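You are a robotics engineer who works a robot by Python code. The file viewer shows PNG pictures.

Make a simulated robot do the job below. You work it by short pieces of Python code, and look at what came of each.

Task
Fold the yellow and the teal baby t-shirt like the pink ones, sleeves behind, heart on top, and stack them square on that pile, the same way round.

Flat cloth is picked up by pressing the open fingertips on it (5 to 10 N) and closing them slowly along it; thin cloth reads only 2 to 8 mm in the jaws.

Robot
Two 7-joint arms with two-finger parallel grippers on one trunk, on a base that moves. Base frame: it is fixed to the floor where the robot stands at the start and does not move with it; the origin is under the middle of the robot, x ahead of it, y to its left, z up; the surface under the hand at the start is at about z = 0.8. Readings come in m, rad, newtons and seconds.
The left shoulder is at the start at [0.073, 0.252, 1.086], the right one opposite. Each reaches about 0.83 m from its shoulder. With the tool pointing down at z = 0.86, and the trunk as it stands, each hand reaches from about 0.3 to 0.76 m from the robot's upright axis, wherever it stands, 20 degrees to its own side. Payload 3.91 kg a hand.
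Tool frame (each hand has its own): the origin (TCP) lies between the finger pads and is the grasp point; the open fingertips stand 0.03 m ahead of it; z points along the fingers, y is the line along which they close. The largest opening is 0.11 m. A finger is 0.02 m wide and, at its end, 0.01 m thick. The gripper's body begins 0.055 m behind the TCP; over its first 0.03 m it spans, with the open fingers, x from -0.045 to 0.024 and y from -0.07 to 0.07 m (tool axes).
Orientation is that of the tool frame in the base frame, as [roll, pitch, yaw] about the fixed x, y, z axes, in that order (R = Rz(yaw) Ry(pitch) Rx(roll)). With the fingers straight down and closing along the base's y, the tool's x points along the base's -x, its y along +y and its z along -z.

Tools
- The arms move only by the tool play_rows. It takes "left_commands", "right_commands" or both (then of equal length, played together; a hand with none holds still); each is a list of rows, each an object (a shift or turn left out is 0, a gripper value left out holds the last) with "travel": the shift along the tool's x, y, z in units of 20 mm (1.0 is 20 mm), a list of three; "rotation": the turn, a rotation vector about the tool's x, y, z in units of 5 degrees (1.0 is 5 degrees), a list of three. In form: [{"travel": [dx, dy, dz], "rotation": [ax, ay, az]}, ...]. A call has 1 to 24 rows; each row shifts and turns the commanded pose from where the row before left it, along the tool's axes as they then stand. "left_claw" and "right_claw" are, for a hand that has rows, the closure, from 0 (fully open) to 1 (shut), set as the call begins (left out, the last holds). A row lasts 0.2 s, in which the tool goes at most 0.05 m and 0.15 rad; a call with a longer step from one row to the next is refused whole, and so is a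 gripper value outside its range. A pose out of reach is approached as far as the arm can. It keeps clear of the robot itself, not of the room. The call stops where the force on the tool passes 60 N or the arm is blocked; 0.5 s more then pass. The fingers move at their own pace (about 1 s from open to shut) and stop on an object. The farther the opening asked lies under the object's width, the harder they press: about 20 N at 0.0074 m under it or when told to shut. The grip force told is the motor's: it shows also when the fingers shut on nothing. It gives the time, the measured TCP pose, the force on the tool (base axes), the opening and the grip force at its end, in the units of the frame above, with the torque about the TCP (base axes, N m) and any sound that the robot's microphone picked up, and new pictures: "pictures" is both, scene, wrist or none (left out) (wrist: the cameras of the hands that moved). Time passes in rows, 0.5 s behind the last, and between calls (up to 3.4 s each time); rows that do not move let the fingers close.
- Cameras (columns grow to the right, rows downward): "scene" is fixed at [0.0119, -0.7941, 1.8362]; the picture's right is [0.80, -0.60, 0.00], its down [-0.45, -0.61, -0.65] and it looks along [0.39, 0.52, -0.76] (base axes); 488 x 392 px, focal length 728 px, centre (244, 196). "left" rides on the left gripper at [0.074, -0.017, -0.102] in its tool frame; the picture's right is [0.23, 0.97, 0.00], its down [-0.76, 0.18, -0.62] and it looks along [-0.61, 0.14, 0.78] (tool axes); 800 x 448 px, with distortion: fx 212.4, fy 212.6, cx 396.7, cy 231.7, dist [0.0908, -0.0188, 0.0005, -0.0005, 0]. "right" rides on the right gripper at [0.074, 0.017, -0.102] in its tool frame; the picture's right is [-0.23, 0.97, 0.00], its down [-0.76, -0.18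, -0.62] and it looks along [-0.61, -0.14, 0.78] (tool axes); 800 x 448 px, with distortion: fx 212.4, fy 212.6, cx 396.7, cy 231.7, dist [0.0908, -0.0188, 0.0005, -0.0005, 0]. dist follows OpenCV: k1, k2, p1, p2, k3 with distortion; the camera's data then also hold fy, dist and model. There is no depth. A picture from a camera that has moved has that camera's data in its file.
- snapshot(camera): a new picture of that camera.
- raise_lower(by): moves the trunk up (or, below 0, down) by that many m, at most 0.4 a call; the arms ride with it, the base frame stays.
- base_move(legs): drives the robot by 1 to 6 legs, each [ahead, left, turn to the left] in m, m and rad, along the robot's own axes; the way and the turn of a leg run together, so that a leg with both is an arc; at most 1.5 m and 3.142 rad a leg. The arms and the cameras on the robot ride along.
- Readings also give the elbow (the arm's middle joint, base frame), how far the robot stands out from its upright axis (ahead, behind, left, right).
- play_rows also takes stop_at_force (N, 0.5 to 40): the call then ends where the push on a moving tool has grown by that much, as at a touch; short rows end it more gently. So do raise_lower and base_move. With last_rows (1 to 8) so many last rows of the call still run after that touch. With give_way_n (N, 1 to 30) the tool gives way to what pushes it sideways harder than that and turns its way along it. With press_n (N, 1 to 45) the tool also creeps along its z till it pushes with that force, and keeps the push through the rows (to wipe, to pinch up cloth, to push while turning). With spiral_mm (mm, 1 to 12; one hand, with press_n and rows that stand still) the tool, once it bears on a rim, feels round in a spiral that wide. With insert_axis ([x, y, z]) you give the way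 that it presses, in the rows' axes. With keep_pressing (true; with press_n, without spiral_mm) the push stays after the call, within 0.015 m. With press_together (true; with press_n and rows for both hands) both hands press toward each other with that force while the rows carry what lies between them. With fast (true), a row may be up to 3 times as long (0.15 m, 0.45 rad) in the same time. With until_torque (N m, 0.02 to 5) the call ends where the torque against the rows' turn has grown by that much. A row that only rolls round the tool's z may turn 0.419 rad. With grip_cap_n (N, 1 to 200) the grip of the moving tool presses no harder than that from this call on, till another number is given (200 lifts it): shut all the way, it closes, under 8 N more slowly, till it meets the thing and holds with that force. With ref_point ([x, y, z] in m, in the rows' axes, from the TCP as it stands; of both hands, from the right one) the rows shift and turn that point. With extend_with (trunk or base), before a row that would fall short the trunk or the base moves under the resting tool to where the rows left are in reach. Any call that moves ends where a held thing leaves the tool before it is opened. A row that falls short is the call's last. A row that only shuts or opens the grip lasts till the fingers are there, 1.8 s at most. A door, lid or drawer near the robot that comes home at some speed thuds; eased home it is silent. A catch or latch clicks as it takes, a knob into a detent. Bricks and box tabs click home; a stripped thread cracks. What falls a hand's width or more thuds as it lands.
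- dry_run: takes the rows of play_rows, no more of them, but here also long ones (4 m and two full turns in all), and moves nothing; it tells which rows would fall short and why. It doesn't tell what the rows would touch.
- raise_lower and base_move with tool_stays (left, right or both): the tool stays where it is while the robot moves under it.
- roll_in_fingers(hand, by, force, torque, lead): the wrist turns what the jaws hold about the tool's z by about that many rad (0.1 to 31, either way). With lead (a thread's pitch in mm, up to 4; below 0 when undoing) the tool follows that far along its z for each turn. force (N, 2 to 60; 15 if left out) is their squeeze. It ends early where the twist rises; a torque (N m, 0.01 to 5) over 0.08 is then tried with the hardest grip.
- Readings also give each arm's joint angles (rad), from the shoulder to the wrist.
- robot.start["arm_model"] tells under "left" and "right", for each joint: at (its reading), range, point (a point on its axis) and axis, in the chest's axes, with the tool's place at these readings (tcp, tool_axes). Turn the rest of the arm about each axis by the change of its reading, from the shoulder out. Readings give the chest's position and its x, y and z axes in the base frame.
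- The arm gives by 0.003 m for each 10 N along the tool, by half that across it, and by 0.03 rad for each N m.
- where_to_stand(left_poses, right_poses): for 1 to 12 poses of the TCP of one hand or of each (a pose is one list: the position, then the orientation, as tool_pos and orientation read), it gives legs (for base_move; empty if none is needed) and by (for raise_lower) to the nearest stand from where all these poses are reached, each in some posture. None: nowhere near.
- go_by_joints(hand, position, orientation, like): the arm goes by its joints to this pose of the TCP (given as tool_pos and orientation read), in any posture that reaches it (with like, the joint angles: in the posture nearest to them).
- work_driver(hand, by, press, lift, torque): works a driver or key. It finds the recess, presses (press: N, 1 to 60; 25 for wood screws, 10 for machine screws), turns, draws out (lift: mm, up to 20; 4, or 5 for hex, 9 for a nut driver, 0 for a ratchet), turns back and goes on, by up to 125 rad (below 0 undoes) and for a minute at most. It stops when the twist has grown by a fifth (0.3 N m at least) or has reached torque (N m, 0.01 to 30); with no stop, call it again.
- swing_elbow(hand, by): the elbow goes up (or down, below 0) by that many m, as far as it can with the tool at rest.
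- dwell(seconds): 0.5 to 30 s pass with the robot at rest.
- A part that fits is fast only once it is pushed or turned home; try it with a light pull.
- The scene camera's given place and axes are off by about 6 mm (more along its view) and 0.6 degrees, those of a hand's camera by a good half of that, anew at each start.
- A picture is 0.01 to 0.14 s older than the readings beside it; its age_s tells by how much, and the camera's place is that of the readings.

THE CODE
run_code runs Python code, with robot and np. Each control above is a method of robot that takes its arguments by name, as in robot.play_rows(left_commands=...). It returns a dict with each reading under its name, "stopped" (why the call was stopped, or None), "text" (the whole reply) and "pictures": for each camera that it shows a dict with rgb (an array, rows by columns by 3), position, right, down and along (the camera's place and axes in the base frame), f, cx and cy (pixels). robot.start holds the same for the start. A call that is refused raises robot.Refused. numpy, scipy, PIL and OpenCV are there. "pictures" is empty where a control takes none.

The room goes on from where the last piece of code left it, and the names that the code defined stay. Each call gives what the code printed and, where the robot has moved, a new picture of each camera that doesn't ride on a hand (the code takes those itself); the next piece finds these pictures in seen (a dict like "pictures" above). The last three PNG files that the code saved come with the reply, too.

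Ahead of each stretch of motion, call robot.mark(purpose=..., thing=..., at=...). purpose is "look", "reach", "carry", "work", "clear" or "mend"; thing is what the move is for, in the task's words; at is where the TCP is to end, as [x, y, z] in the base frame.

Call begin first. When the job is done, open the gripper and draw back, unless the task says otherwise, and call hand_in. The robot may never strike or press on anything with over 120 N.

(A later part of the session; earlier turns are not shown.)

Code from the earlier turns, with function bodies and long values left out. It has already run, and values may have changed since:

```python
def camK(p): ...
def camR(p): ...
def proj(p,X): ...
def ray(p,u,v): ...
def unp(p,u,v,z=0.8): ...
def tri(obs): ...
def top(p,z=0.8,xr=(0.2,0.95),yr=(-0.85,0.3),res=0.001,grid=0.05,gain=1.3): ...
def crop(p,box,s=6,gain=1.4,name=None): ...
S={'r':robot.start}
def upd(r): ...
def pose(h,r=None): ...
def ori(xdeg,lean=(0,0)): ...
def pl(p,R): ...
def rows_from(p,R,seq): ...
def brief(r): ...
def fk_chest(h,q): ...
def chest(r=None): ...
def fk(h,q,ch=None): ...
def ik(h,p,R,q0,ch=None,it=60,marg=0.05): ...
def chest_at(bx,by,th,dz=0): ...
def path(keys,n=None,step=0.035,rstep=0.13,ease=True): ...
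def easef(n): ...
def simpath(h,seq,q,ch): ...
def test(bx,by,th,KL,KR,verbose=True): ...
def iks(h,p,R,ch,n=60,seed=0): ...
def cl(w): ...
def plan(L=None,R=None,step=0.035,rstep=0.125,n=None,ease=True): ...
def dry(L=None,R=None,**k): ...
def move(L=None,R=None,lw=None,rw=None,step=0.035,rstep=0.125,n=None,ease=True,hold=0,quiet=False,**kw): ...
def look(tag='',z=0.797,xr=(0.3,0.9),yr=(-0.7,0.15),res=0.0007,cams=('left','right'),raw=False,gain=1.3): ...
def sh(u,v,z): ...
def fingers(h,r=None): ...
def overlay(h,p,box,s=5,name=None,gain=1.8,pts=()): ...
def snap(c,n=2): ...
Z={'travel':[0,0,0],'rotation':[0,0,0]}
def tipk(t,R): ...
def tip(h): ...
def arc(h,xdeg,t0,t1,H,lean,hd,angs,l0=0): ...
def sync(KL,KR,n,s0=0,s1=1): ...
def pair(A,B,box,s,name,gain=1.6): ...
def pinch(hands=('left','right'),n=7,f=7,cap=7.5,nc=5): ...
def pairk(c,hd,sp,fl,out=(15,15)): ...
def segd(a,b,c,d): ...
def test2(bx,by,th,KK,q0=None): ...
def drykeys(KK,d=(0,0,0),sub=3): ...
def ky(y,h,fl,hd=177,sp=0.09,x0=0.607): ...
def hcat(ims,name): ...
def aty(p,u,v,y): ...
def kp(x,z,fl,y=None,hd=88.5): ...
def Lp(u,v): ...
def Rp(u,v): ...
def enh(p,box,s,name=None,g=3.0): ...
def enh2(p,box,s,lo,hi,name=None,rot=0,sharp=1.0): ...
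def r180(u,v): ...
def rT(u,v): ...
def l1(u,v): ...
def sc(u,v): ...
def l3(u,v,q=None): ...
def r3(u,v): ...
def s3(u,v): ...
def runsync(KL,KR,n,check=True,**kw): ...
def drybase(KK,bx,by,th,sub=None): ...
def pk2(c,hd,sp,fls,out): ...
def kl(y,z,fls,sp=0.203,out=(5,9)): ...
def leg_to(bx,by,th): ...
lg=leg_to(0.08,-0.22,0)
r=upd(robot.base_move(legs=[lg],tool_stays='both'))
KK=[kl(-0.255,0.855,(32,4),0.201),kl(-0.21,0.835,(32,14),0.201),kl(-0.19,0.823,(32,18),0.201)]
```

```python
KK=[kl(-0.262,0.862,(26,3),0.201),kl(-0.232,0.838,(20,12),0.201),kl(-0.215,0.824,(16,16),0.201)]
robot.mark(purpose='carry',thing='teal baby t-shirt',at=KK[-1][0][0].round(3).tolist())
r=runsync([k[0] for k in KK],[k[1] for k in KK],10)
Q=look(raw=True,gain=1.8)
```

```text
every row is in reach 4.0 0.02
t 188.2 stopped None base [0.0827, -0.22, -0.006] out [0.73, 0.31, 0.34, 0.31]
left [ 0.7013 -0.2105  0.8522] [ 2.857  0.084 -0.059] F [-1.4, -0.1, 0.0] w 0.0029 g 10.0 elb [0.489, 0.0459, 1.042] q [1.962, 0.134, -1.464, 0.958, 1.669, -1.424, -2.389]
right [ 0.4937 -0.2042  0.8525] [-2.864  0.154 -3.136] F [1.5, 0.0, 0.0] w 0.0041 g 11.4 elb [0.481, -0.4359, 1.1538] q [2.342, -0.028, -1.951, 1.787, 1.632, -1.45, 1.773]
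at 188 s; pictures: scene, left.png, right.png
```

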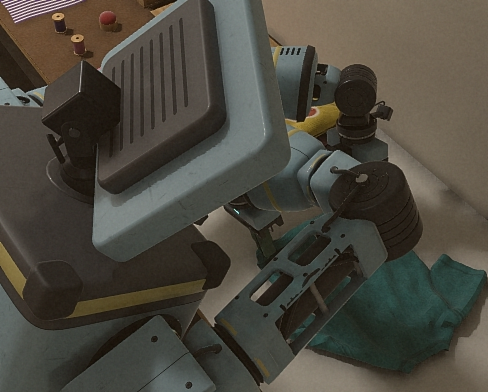

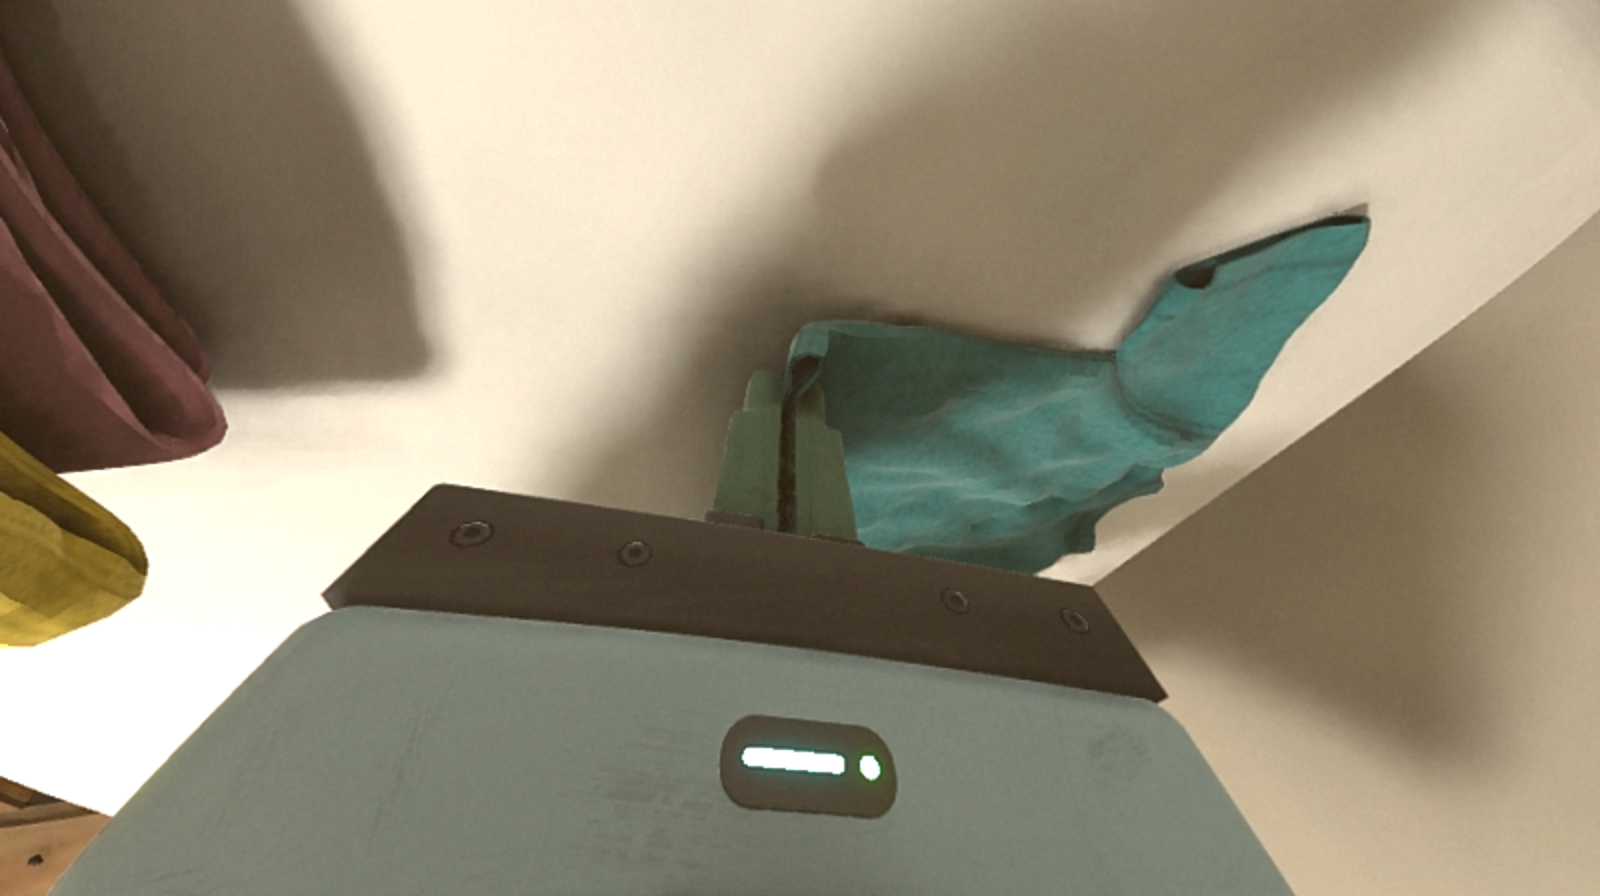

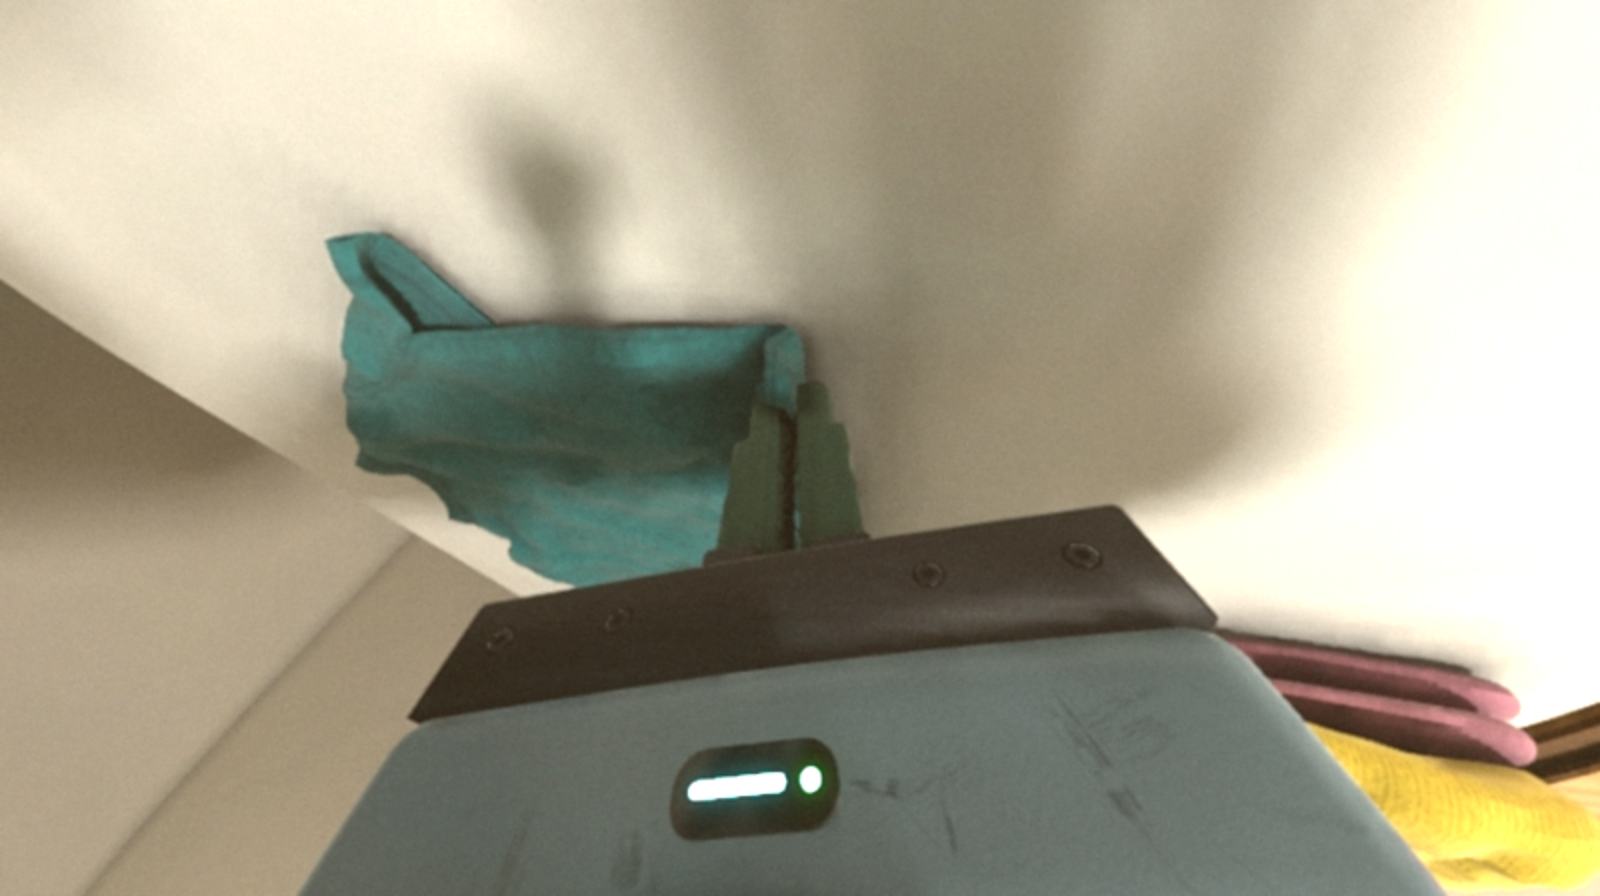

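```python
k0=kl(-0.215,0.822,(16,16),0.201); k1=kl(-0.186,0.820,(6,12),0.203)
KL=[k1[0],tipk([0.695,-0.178,0.875],ori(10)),tipk([0.63,-0.19,0.93],ori(50)),tipk([0.555,-0.205,0.95],ori(88))]
KR=[k1[1],tipk([0.495,-0.185,0.87],ori(188)),tipk([0.48,-0.31,0.93],ori(228)),tipk([0.475,-0.43,0.95],ori(268))]
drykeys(list(zip(KL,KR)))
b=S['r']['robot x, y, heading']; test2(b[0],b[1],np.degrees(b[2]),list(zip(KL,KR)))
```

```text
every row is in reach
 l [ 0.7  -0.19  0.85] e0.000 [ 2.   0.1 -1.5  1.   1.6 -1.5 -2.3] elb[0.49 0.04 1.05]
 r [ 0.49 -0.18  0.85] e0.000 [ 2.3 -0.1 -1.9  1.7  1.6 -1.4  1.8] elb[ 0.48 -0.42  1.15]
    arm gap 0.151
 l [ 0.7  -0.18  0.9 ] e0.000 [ 2.1  0.2 -1.6  1.1  1.6 -1.6 -2. ] elb[0.49 0.06 1.09]
 r [ 0.5  -0.18  0.9 ] e0.000 [ 2.3  0.1 -1.8  1.8  1.7 -1.4  1.5] elb[ 0.48 -0.49  1.15]
    arm gap 0.156
 l [ 0.63 -0.19  0.96] e0.000 [ 2.2  0.3 -1.5  1.4  1.7 -1.7 -1.1] elb[0.49 0.08 1.12]
 r [ 0.48 -0.31  0.96] e0.000 [ 2.4  0.5 -1.7  2.1  1.8 -1.5  0.7] elb[ 0.45 -0.62  1.17]
    arm gap 0.192
 l [ 0.56 -0.2   0.98] e0.000 [ 2.3  0.3 -1.5  1.7  1.7 -1.7 -0.2] elb[0.48 0.09 1.14]
 r [ 0.48 -0.43  0.98] e0.000 [ 2.4  0.9 -1.6  2.2  1.8 -1.6 -0.2] elb[ 0.37 -0.72  1.15]
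    arm gap 0.239
at 188 s; pictures: scene
```

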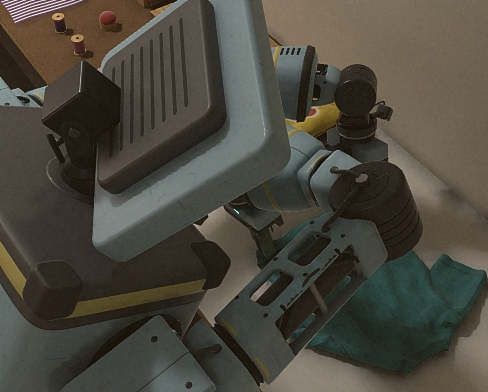

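```python
robot.mark(purpose='clear',thing='teal baby t-shirt',at=KL[0][0].round(3).tolist())
r=upd(robot.play_rows(left_commands=[Z]*2,right_commands=[Z]*2,left_claw=cl(0.032),right_claw=cl(0.032)))
print(r['left_width'],r['right_width'])
robot.mark(purpose='reach',thing='teal baby t-shirt',at=KL[-1][0].round(3).tolist())
r=runsync(KL,KR,22)
Q=look(xr=(0.35,0.87),yr=(-0.65,-0.1),res=0.0005,gain=2.0)
```

```text
0.032 0.0321
every row is in reach 7.8 0.034
t 194.1 stopped None base [0.0827, -0.22, -0.006] out [0.53, 0.31, 0.37, 0.56]
left [ 0.5548 -0.2064  0.9814] [ 3.140e+00 -3.000e-03  1.537e+00] F [0.0, -0.2, -0.1] w 0.032 g 0.1 elb [0.4809, 0.0921, 1.1479] q [2.288, 0.274, -1.541, 1.686, 1.752, -1.632, -0.18]
right [ 0.4742 -0.4304  0.9806] [-3.138 -0.004 -1.606] F [0.1, 1.1, 0.4] w 0.0321 g 0.0 elb [0.3701, -0.719, 1.151] q [2.395, 0.922, -1.609, 2.246, 1.822, -1.614, -0.216]
at 194 s; pictures: scene, left.png, right.png
```

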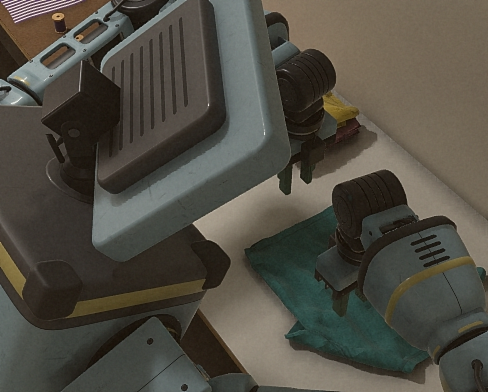

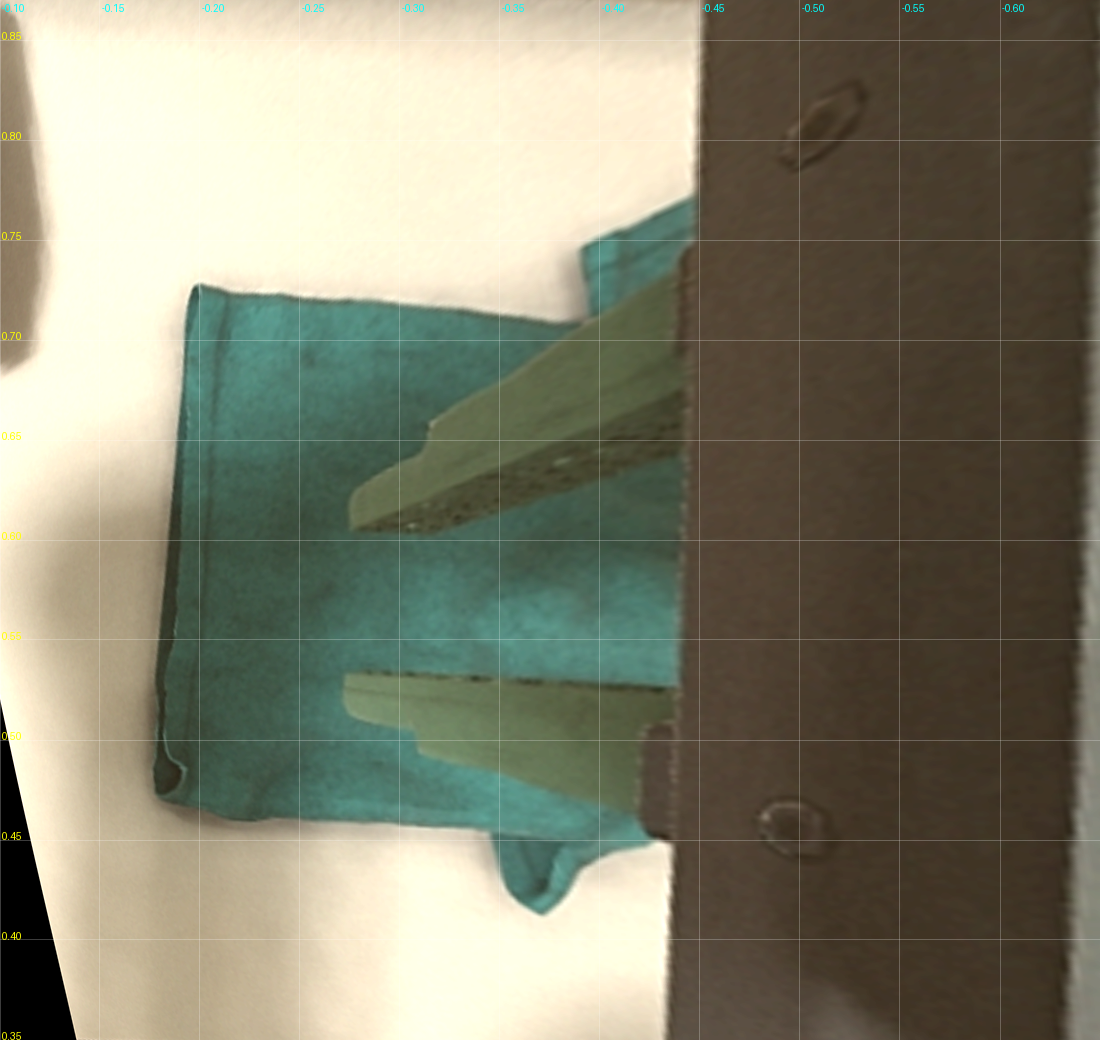

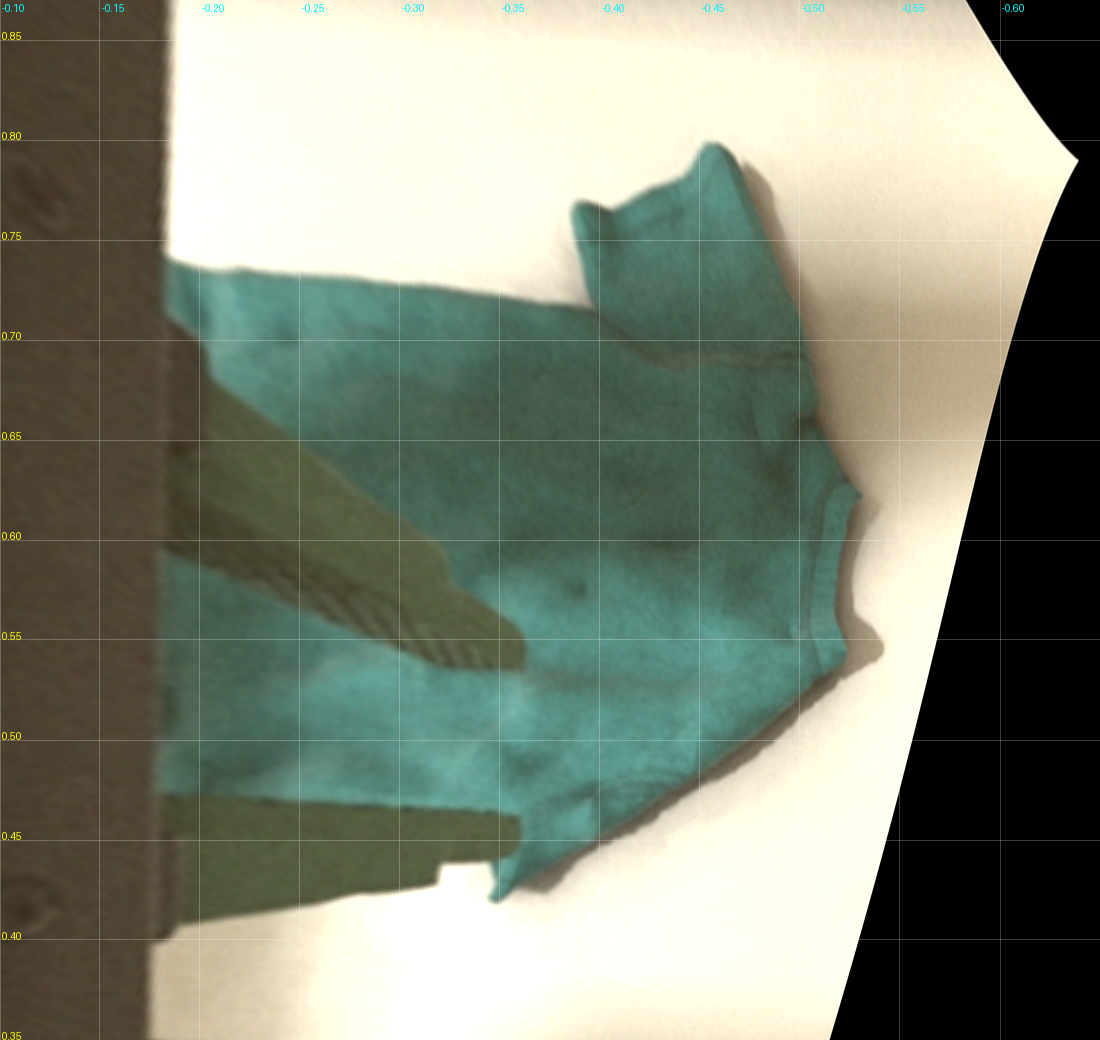

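```python
Q={c:snap(c,4) for c in ['left','right']}; Qs=snap('scene',4)
X=np.array([0.44,-0.38,0.8])
ims=[]
for c in ['left','right']:
    u,v=proj(Q[c],X).astype(int); print(u,v)
    ims.append(crop(Q[c],(u-50,v-50,u+50,v+50),8,gain=2.2))
hcat(ims,'a.png')
crop(Qs,(230,190,488,392),5,gain=2.2,name='b.png')
Q1=Q; Qs1=Qs
```

```text
306 231
431 172
at 194 s; pictures: a.png, b.png
```

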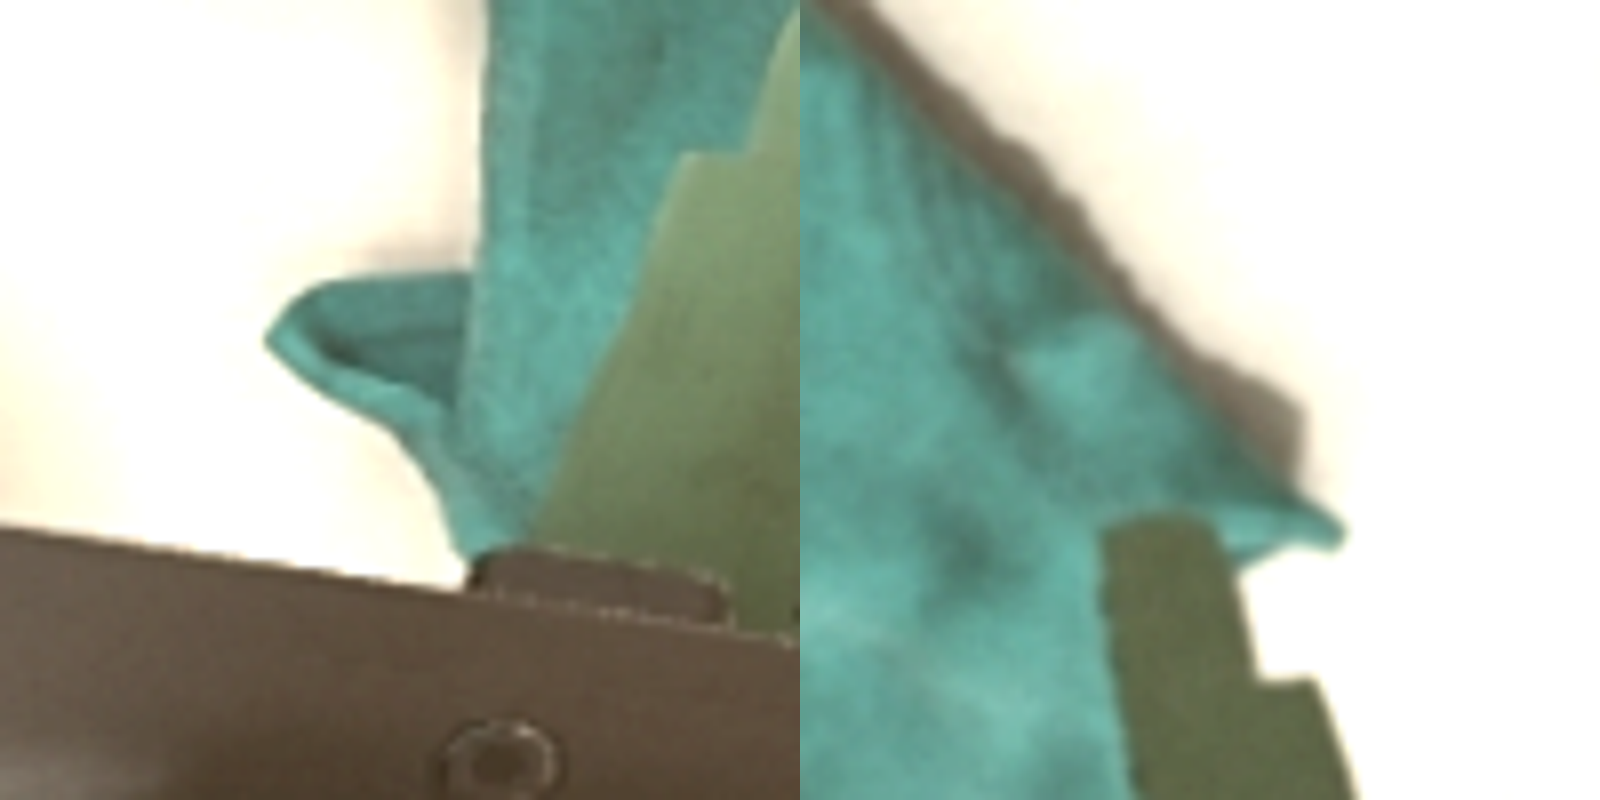

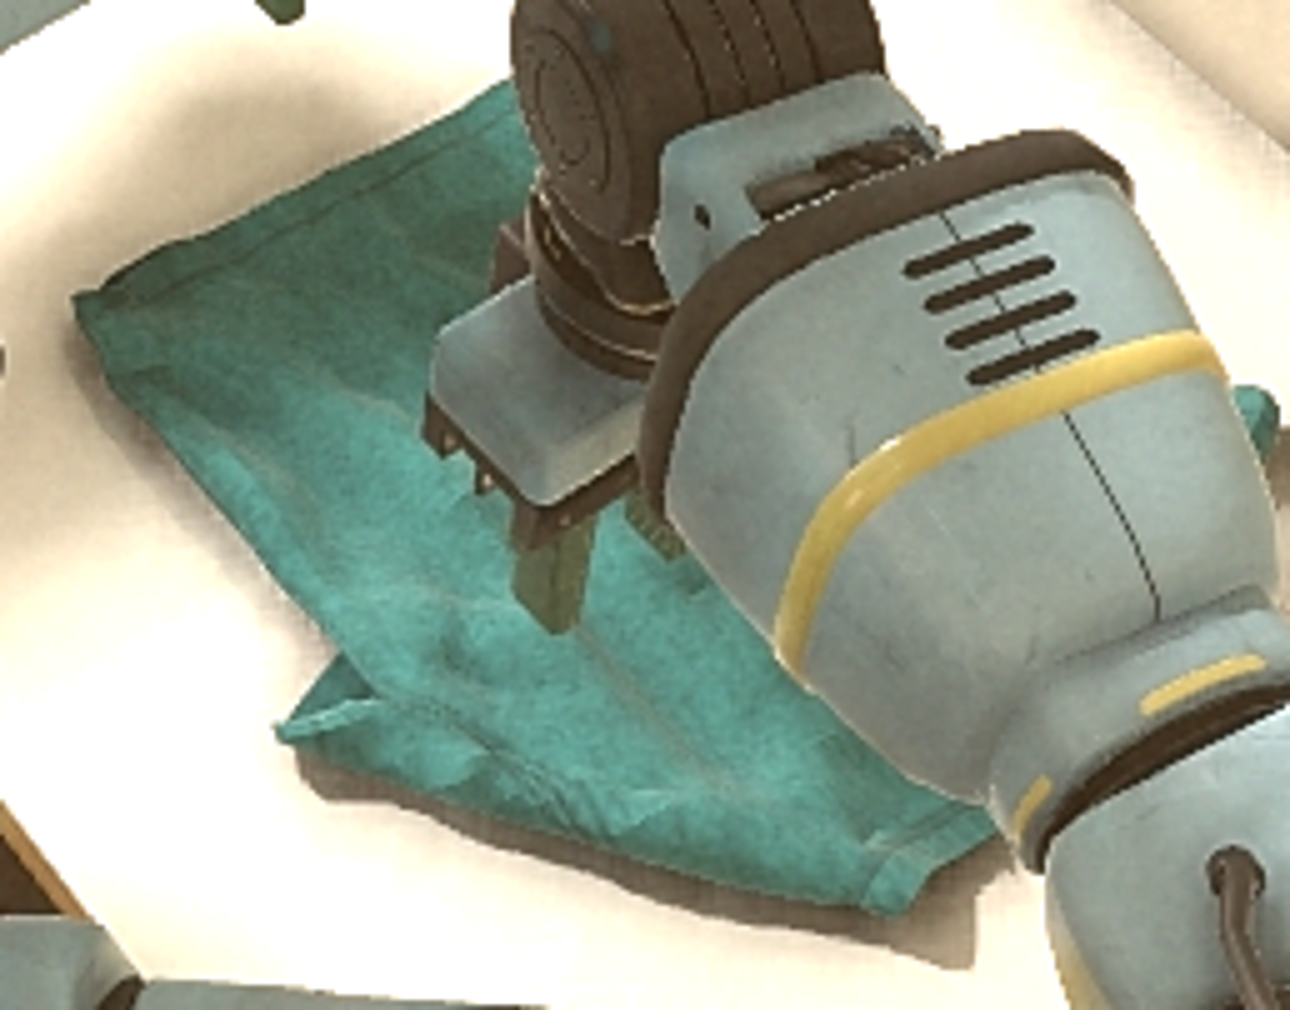

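```python
L_,R_=Q1['left'],Q1['right']
print(tri([(L_,288.8,223.1),(R_,448.6,188.4)]))
print(tri([(L_,288.8,223.1),(R_,448.6,188.4),(Qs1,284.9,336.1)]))
print(tri([(L_,312.4,234.2),(Qs1,306.5,330.1)]))
print(tri([(L_,304.5,232.0),(Qs1,298.5,332.5)]))
for z in (0.8,0.81,0.82,0.83): print(z,unp(L_,288.8,223.1,z).round(3),unp(L_,312.4,234.2,z).round(3),unp(L_,314.5,215,z).round(3),unp(L_,295.5,216.5,z).round(3))
top(Qs1,z=0.815,xr=(0.35,0.7),yr=(-0.6,-0.15),res=0.0004,gain=2.0).save('a.png')
top(R_,z=0.815,xr=(0.35,0.7),yr=(-0.6,-0.15),res=0.0004,gain=2.0).save('b.png')
top(L_,z=0.815,xr=(0.35,0.7),yr=(-0.6,-0.15),res=0.0004,gain=2.0).save('c.png')
```

```text
(array([ 0.42100913, -0.35643181,  0.8136933 ]), [7.033019944537597e-05, 7.033019944535544e-05])
(array([ 0.41981303, -0.35790223,  0.8113441 ]), [0.0004001101850287761, 0.0026561561190183197, 0.002567397277350198])
(array([ 0.45320159, -0.37318202,  0.81195596]), [0.0008487112607733303, 0.0008487112607732009])
(array([ 0.44076017, -0.36964243,  0.81262698]), [0.001876873393043413, 0.0018768733930433906])
0.8 [ 0.415 -0.368  0.8  ] [ 0.45  -0.384  0.8  ] [ 0.455 -0.344  0.8  ] [ 0.426 -0.352  0.8  ]
0.81 [ 0.419 -0.36   0.81 ] [ 0.453 -0.375  0.81 ] [ 0.458 -0.336  0.81 ] [ 0.43  -0.345  0.81 ]
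0.82 [ 0.424 -0.351  0.82 ] [ 0.457 -0.367  0.82 ] [ 0.461 -0.329  0.82 ] [ 0.434 -0.337  0.82 ]
0.83 [ 0.428 -0.343  0.83 ] [ 0.46  -0.358  0.83 ] [ 0.464 -0.321  0.83 ] [ 0.439 -0.329  0.83 ]
at 194 s; pictures: a.png, b.png, c.png
```

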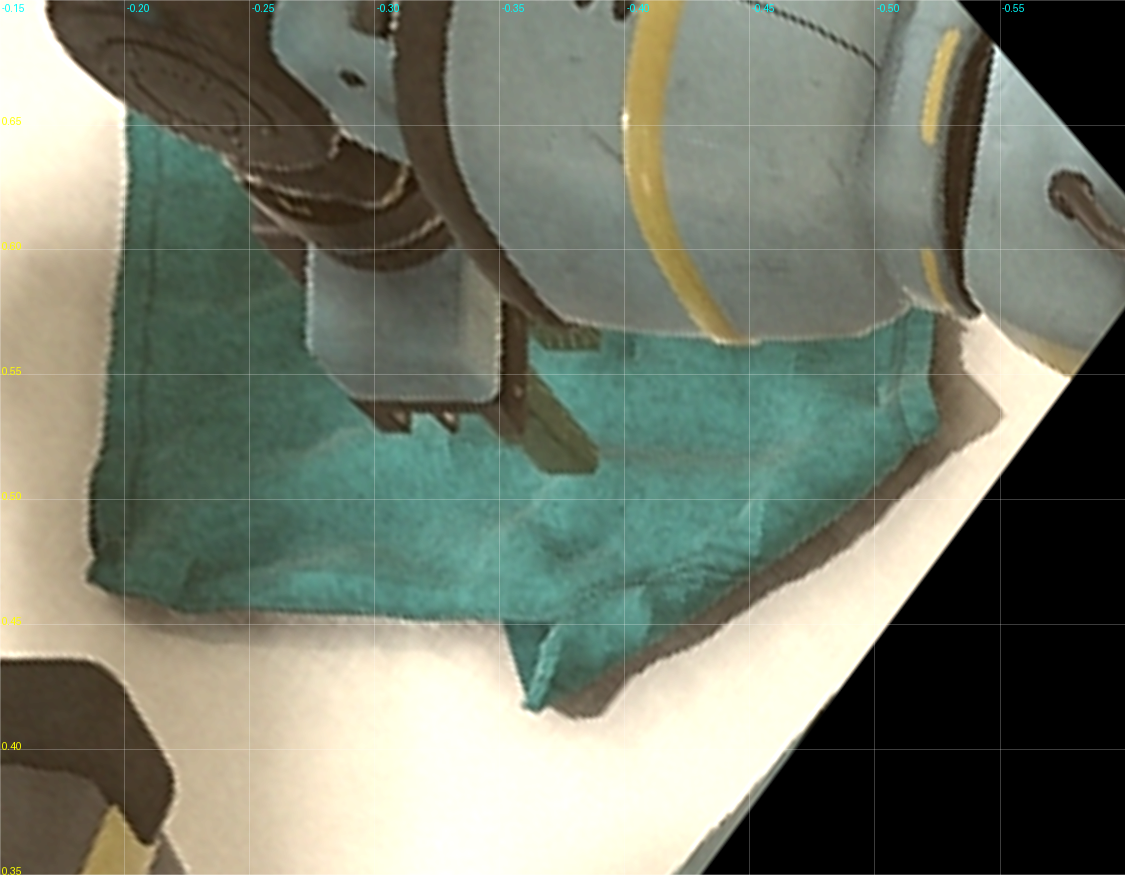

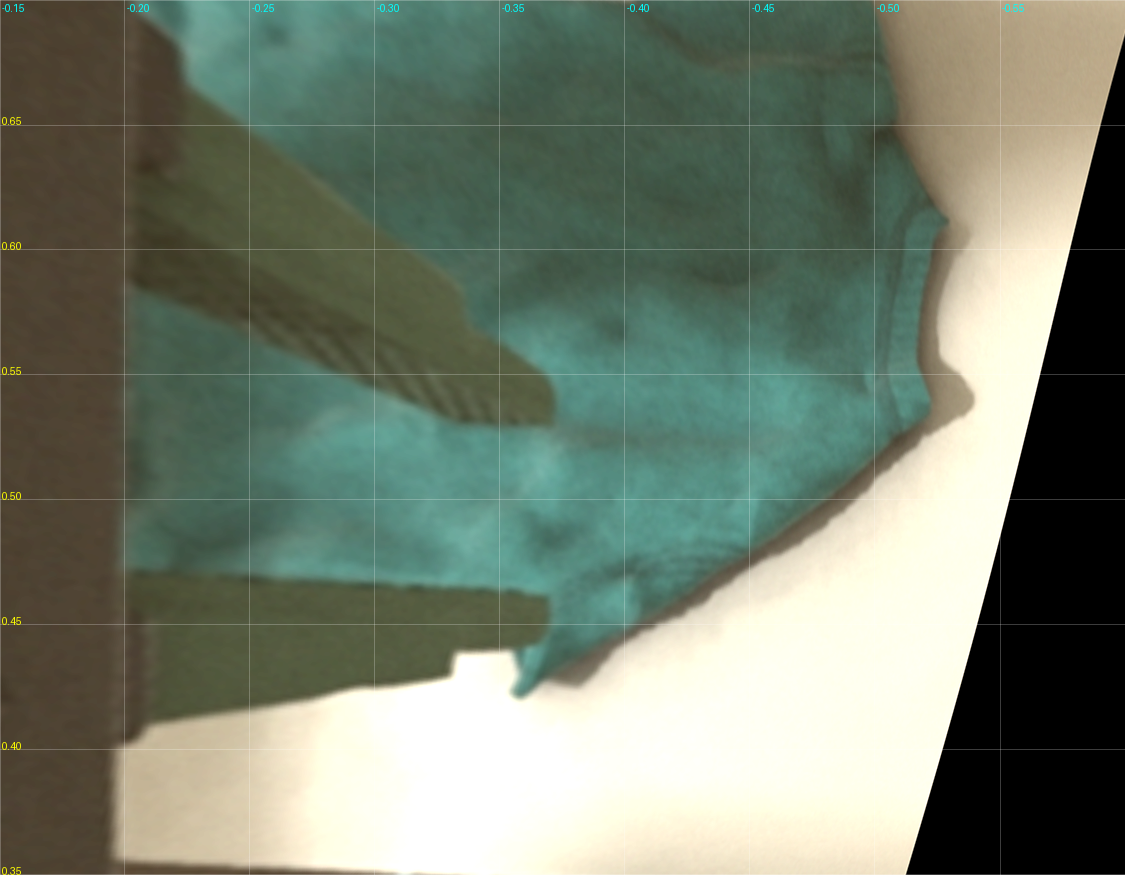

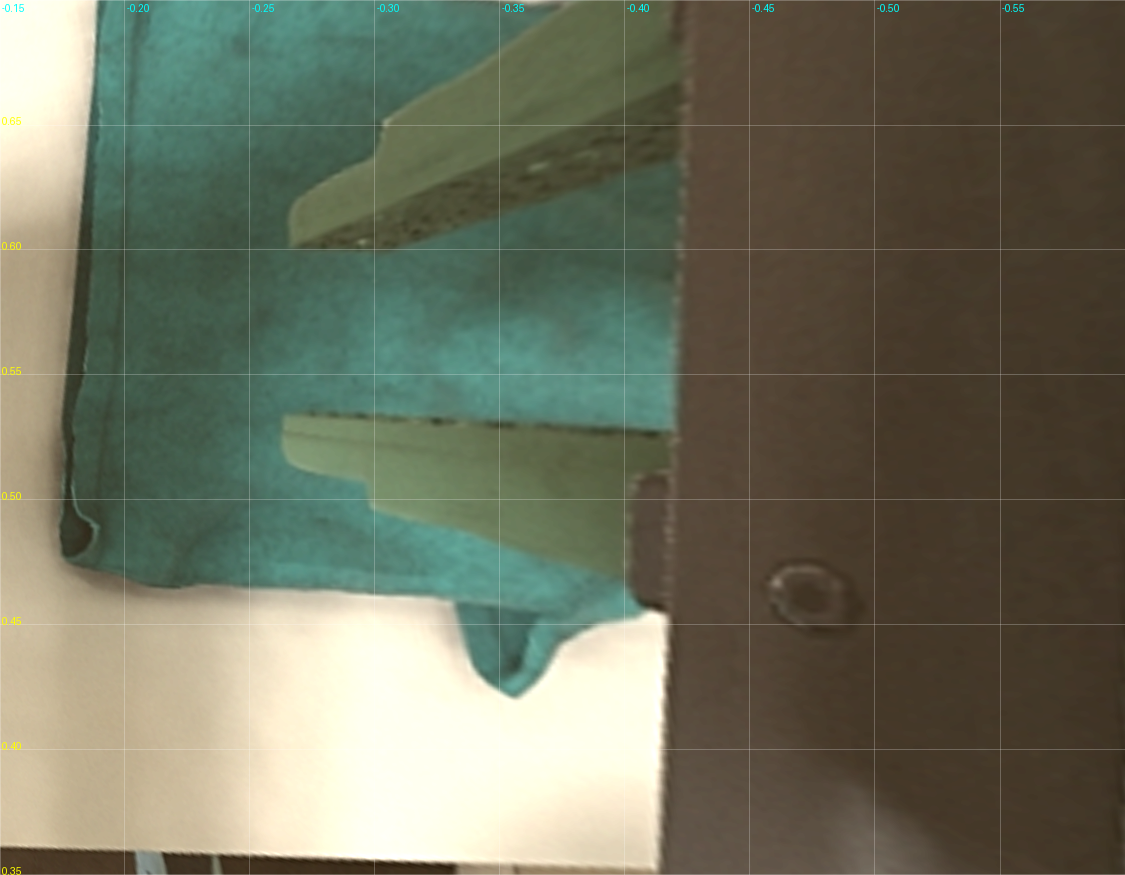

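```python
G=np.array([0.435,-0.369,0.806])
KL=[tipk([0.49,-0.30,0.91],ori(125,(5,70))),tipk(G+[0,0.003,0.04],ori(158,(8,68)))]
KR=[tipk([0.45,-0.51,0.94],ori(268)),tipk([0.43,-0.565,0.91],ori(262,(10,270)))]
KK=list(zip(KL,KR))+[(tipk(G,ori(158,(8,68))),KR[-1]),(tipk([0.45,-0.365,0.86],ori(165,(25,62))),KR[-1]),(tipk([0.46,-0.375,0.905],ori(175,(42,60))),KR[-1]),(tipk([0.43,-0.375,0.83],ori(185,(50,60))),KR[-1])]
drykeys(KK)
b=S['r']['robot x, y, heading']; test2(b[0],b[1],np.degrees(b[2]),KK)
```

```text
every row is in reach
 l [ 0.49 -0.3   0.94] e0.000 [ 2.2  0.1 -1.6  1.7  1.7 -1.5  0.7] elb[0.49 0.03 1.13]
 r [ 0.45 -0.51  0.97] e0.000 [ 2.4  1.2 -1.6  2.3  1.8 -1.7 -0.4] elb[ 0.29 -0.77  1.13]
    arm gap 0.235
 l [ 0.44 -0.36  0.88] e0.000 [ 2.2 -0.1 -1.7  1.7  1.6 -1.3  1.4] elb[ 0.49 -0.03  1.1 ]
 r [ 0.43 -0.57  0.94] e0.000 [ 2.3  1.5 -1.6  2.3  1.8 -1.5 -0.6] elb[ 0.2  -0.8   1.09]
    arm gap 0.273
 l [ 0.44 -0.37  0.84] e0.000 [ 2.1 -0.1 -1.8  1.7  1.6 -1.3  1.4] elb[ 0.49 -0.04  1.08]
 r [ 0.43 -0.57  0.94] e0.000 [ 2.3  1.5 -1.6  2.3  1.8 -1.5 -0.6] elb[ 0.2  -0.8   1.09]
    arm gap 0.282
 l [ 0.46 -0.35  0.89] e0.000 [ 2.1  0.1 -1.6  1.7  1.7 -1.2  1.4] elb[0.49 0.03 1.07]
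 r [ 0.43 -0.57  0.94] e0.000 [ 2.3  1.5 -1.6  2.3  1.8 -1.5 -0.6] elb[ 0.2  -0.8   1.09]
    arm gap 0.333
 l [ 0.47 -0.36  0.93] e0.000 [ 2.   0.2 -1.5  1.7  1.9 -1.1  1.4] elb[0.49 0.06 1.04]
 r [ 0.43 -0.57  0.94] e0.000 [ 2.3  1.5 -1.6  2.3  1.8 -1.5 -0.6] elb[ 0.2  -0.8   1.09]
    arm gap 0.375
 l [ 0.44 -0.36  0.85] e0.000 [ 1.8  0.2 -1.5  1.8  1.8 -0.9  1.4] elb[0.47 0.08 0.97]
 r [ 0.43 -0.57  0.94] e0.000 [ 2.3  1.5 -1.6  2.3  1.8 -1.5 -0.6] elb[ 0.2  -0.8   1.09]
    arm gap 0.414
at 194 s; pictures: scene
```

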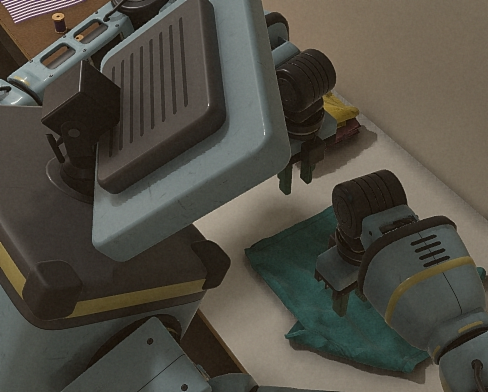

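```python
robot.mark(purpose='mend',thing='teal baby t-shirt',at=KL[-1][0].round(3).tolist())
r=runsync(KL,KR,13)
Q={c:snap(c,3) for c in ['left','right']}
overlay('left',Q['left'],(300,100,500,260),6,'a.png',gain=2.0,pts=[np.array([0.421,-0.356,0.814]),np.array([0.453,-0.372,0.813])])
crop(Q['right'],(200,60,600,290),4,gain=2.0,name='b.png')
top(Q['left'],z=0.812,xr=(0.38,0.52),yr=(-0.45,-0.3),res=0.0002,grid=0.01,gain=2.0).save('c.png')
```

```text
every row is in reach 6.5 0.022
t 197.2 stopped None base [0.0827, -0.22, -0.006] out [0.46, 0.31, 0.31, 0.65]
left [ 0.436  -0.3618  0.8757] [-3.004e+00 -2.000e-03  2.759e+00] F [0.0, 0.1, -0.1] w 0.032 g 0.1 elb [0.4849, -0.0349, 1.105] q [2.175, -0.108, -1.698, 1.689, 1.648, -1.295, 1.408]
right [ 0.4307 -0.5694  0.9395] [ 3.117  0.171 -1.709] F [0.1, 0.3, -0.1] w 0.0321 g 0.0 elb [0.1982, -0.8019, 1.0939] q [2.297, 1.524, -1.62, 2.334, 1.796, -1.543, -0.623]
at 197 s; pictures: scene, a.png, b.png, c.png
```

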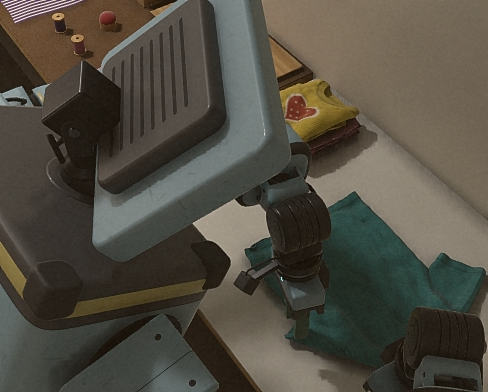

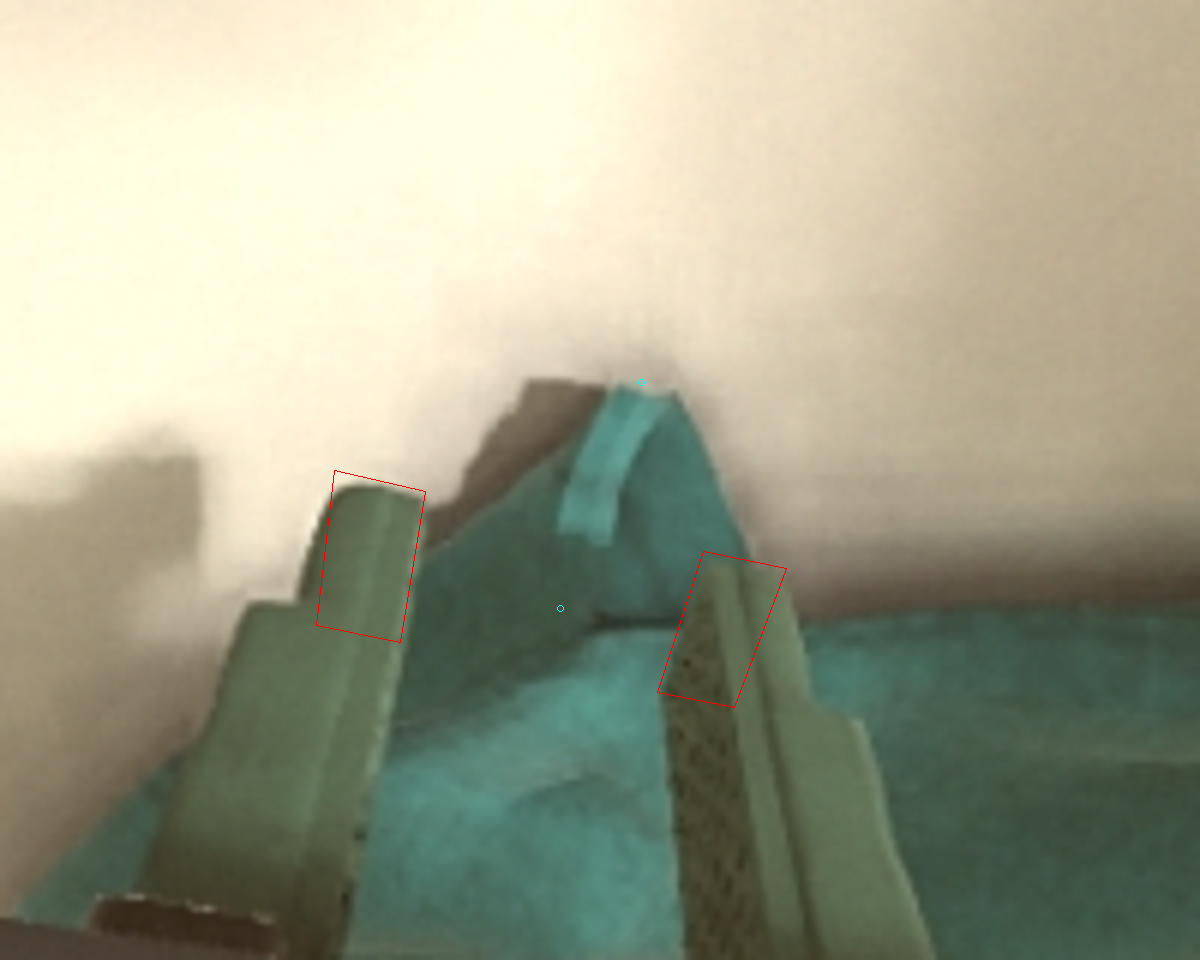

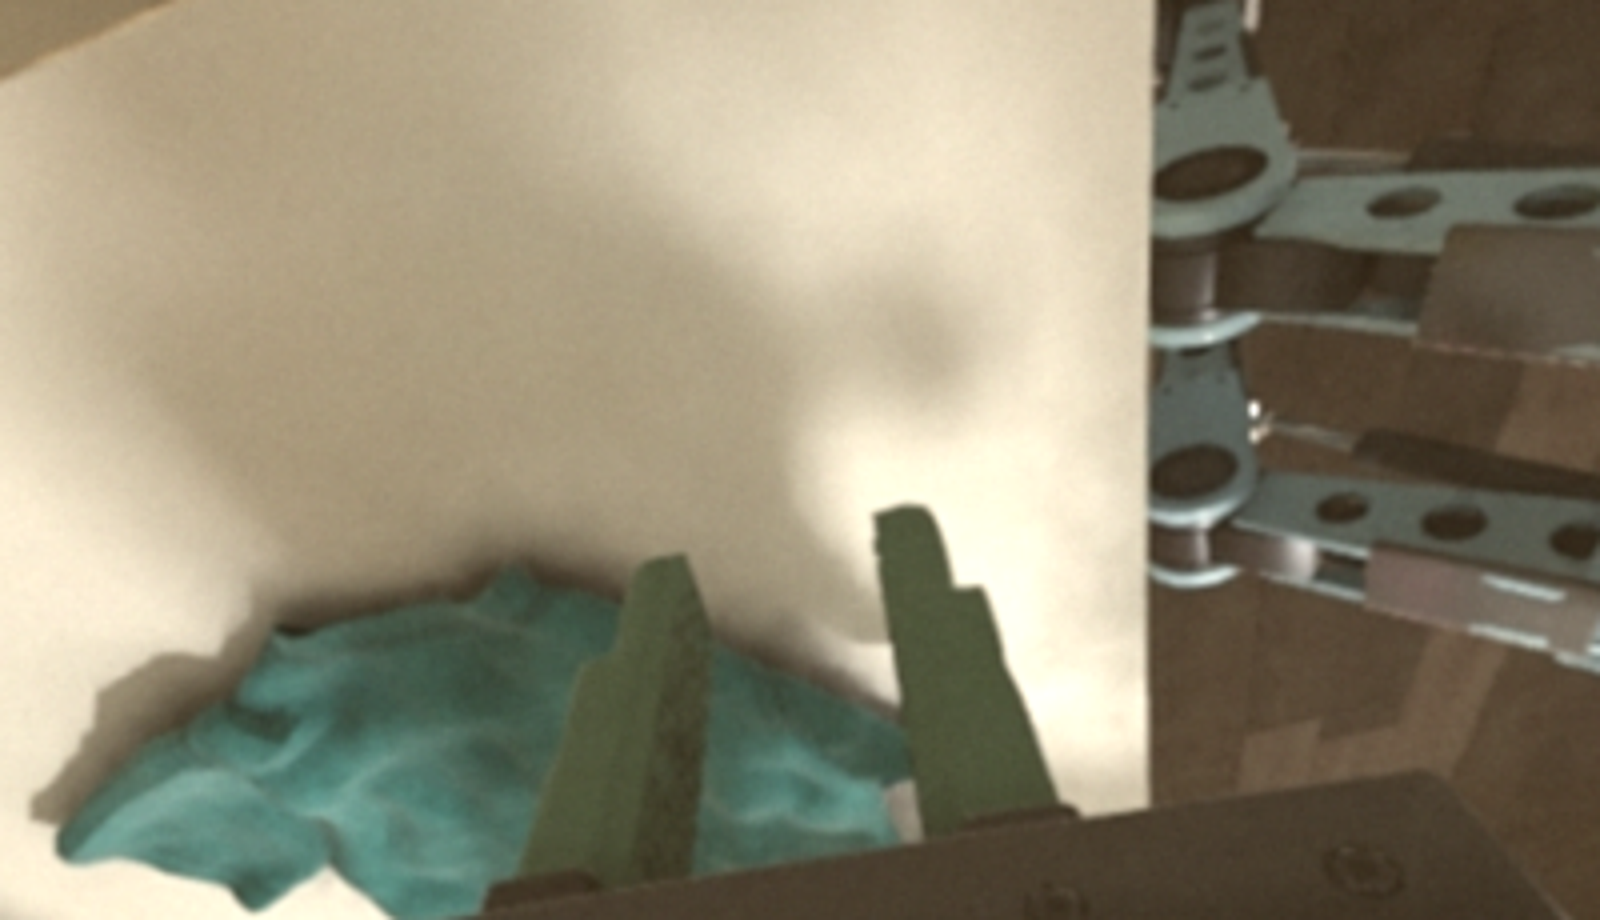

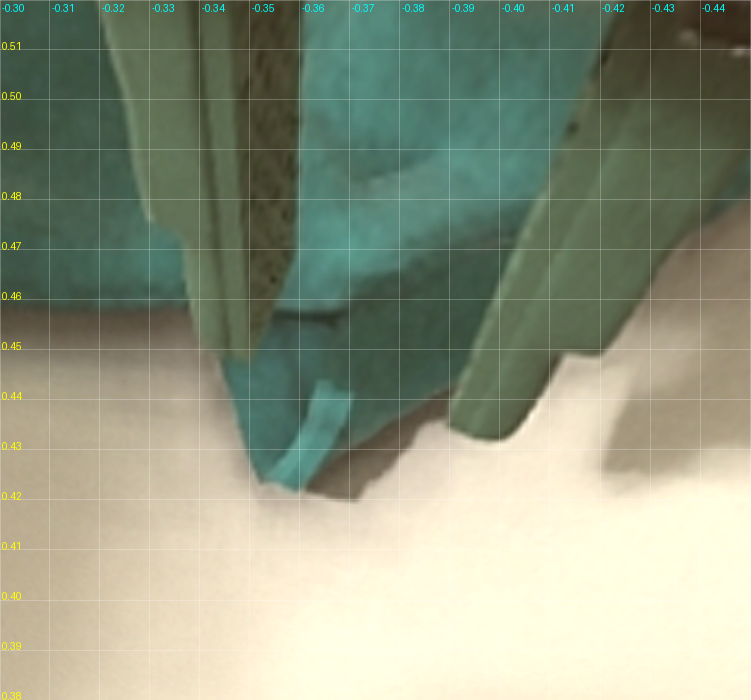

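```python
G=np.array([0.434,-0.366,0.8055])
K=tipk(G,ori(158,(6,68)))
robot.mark(purpose='mend',thing='teal baby t-shirt',at=K[0].round(3).tolist())
r=move(L=[K],step=0.015)
r=upd(robot.play_rows(left_commands=[Z]*4,left_claw=1,grip_cap_n=11)); brief(r)
Q={c:snap(c,2) for c in ['left']}
crop(Q['left'],(300,100,500,260),6,gain=2.0,name='a.png')
```

```text
t 198.3 stopped None base [0.0827, -0.22, -0.006] out [0.46, 0.31, 0.31, 0.65]
left [ 0.4355 -0.3626  0.8351] [-3.034 -0.005  2.759] F [-0.2, 0.1, 0.2] w 0.0318 g 0.1 elb [0.483, -0.044, 1.0841] q [2.114, -0.138, -1.765, 1.656, 1.585, -1.271, 1.412]
right [ 0.4308 -0.5692  0.9397] [ 3.117  0.169 -1.709] F [-0.1, 0.4, -0.4] w 0.0321 g 0.0 elb [0.1989, -0.802, 1.094] q [2.297, 1.524, -1.618, 2.334, 1.796, -1.545, -0.623]
t 200.4 stopped None base [0.0827, -0.22, -0.006] out [0.46, 0.31, 0.31, 0.65]
left [ 0.4354 -0.3627  0.8352] [-3.034 -0.005  2.759] F [-0.1, 0.0, 0.3] w 0.0027 g 10.4 elb [0.483, -0.044, 1.0841] q [2.115, -0.138, -1.763, 1.656, 1.585, -1.271, 1.412]
right [ 0.4308 -0.5694  0.9396] [ 3.117  0.169 -1.709] F [-0.1, 0.6, -0.2] w 0.0321 g 0.1 elb [0.1989, -0.802, 1.094] q [2.297, 1.524, -1.618, 2.334, 1.796, -1.545, -0.623]
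at 200 s; pictures: scene, a.png
```

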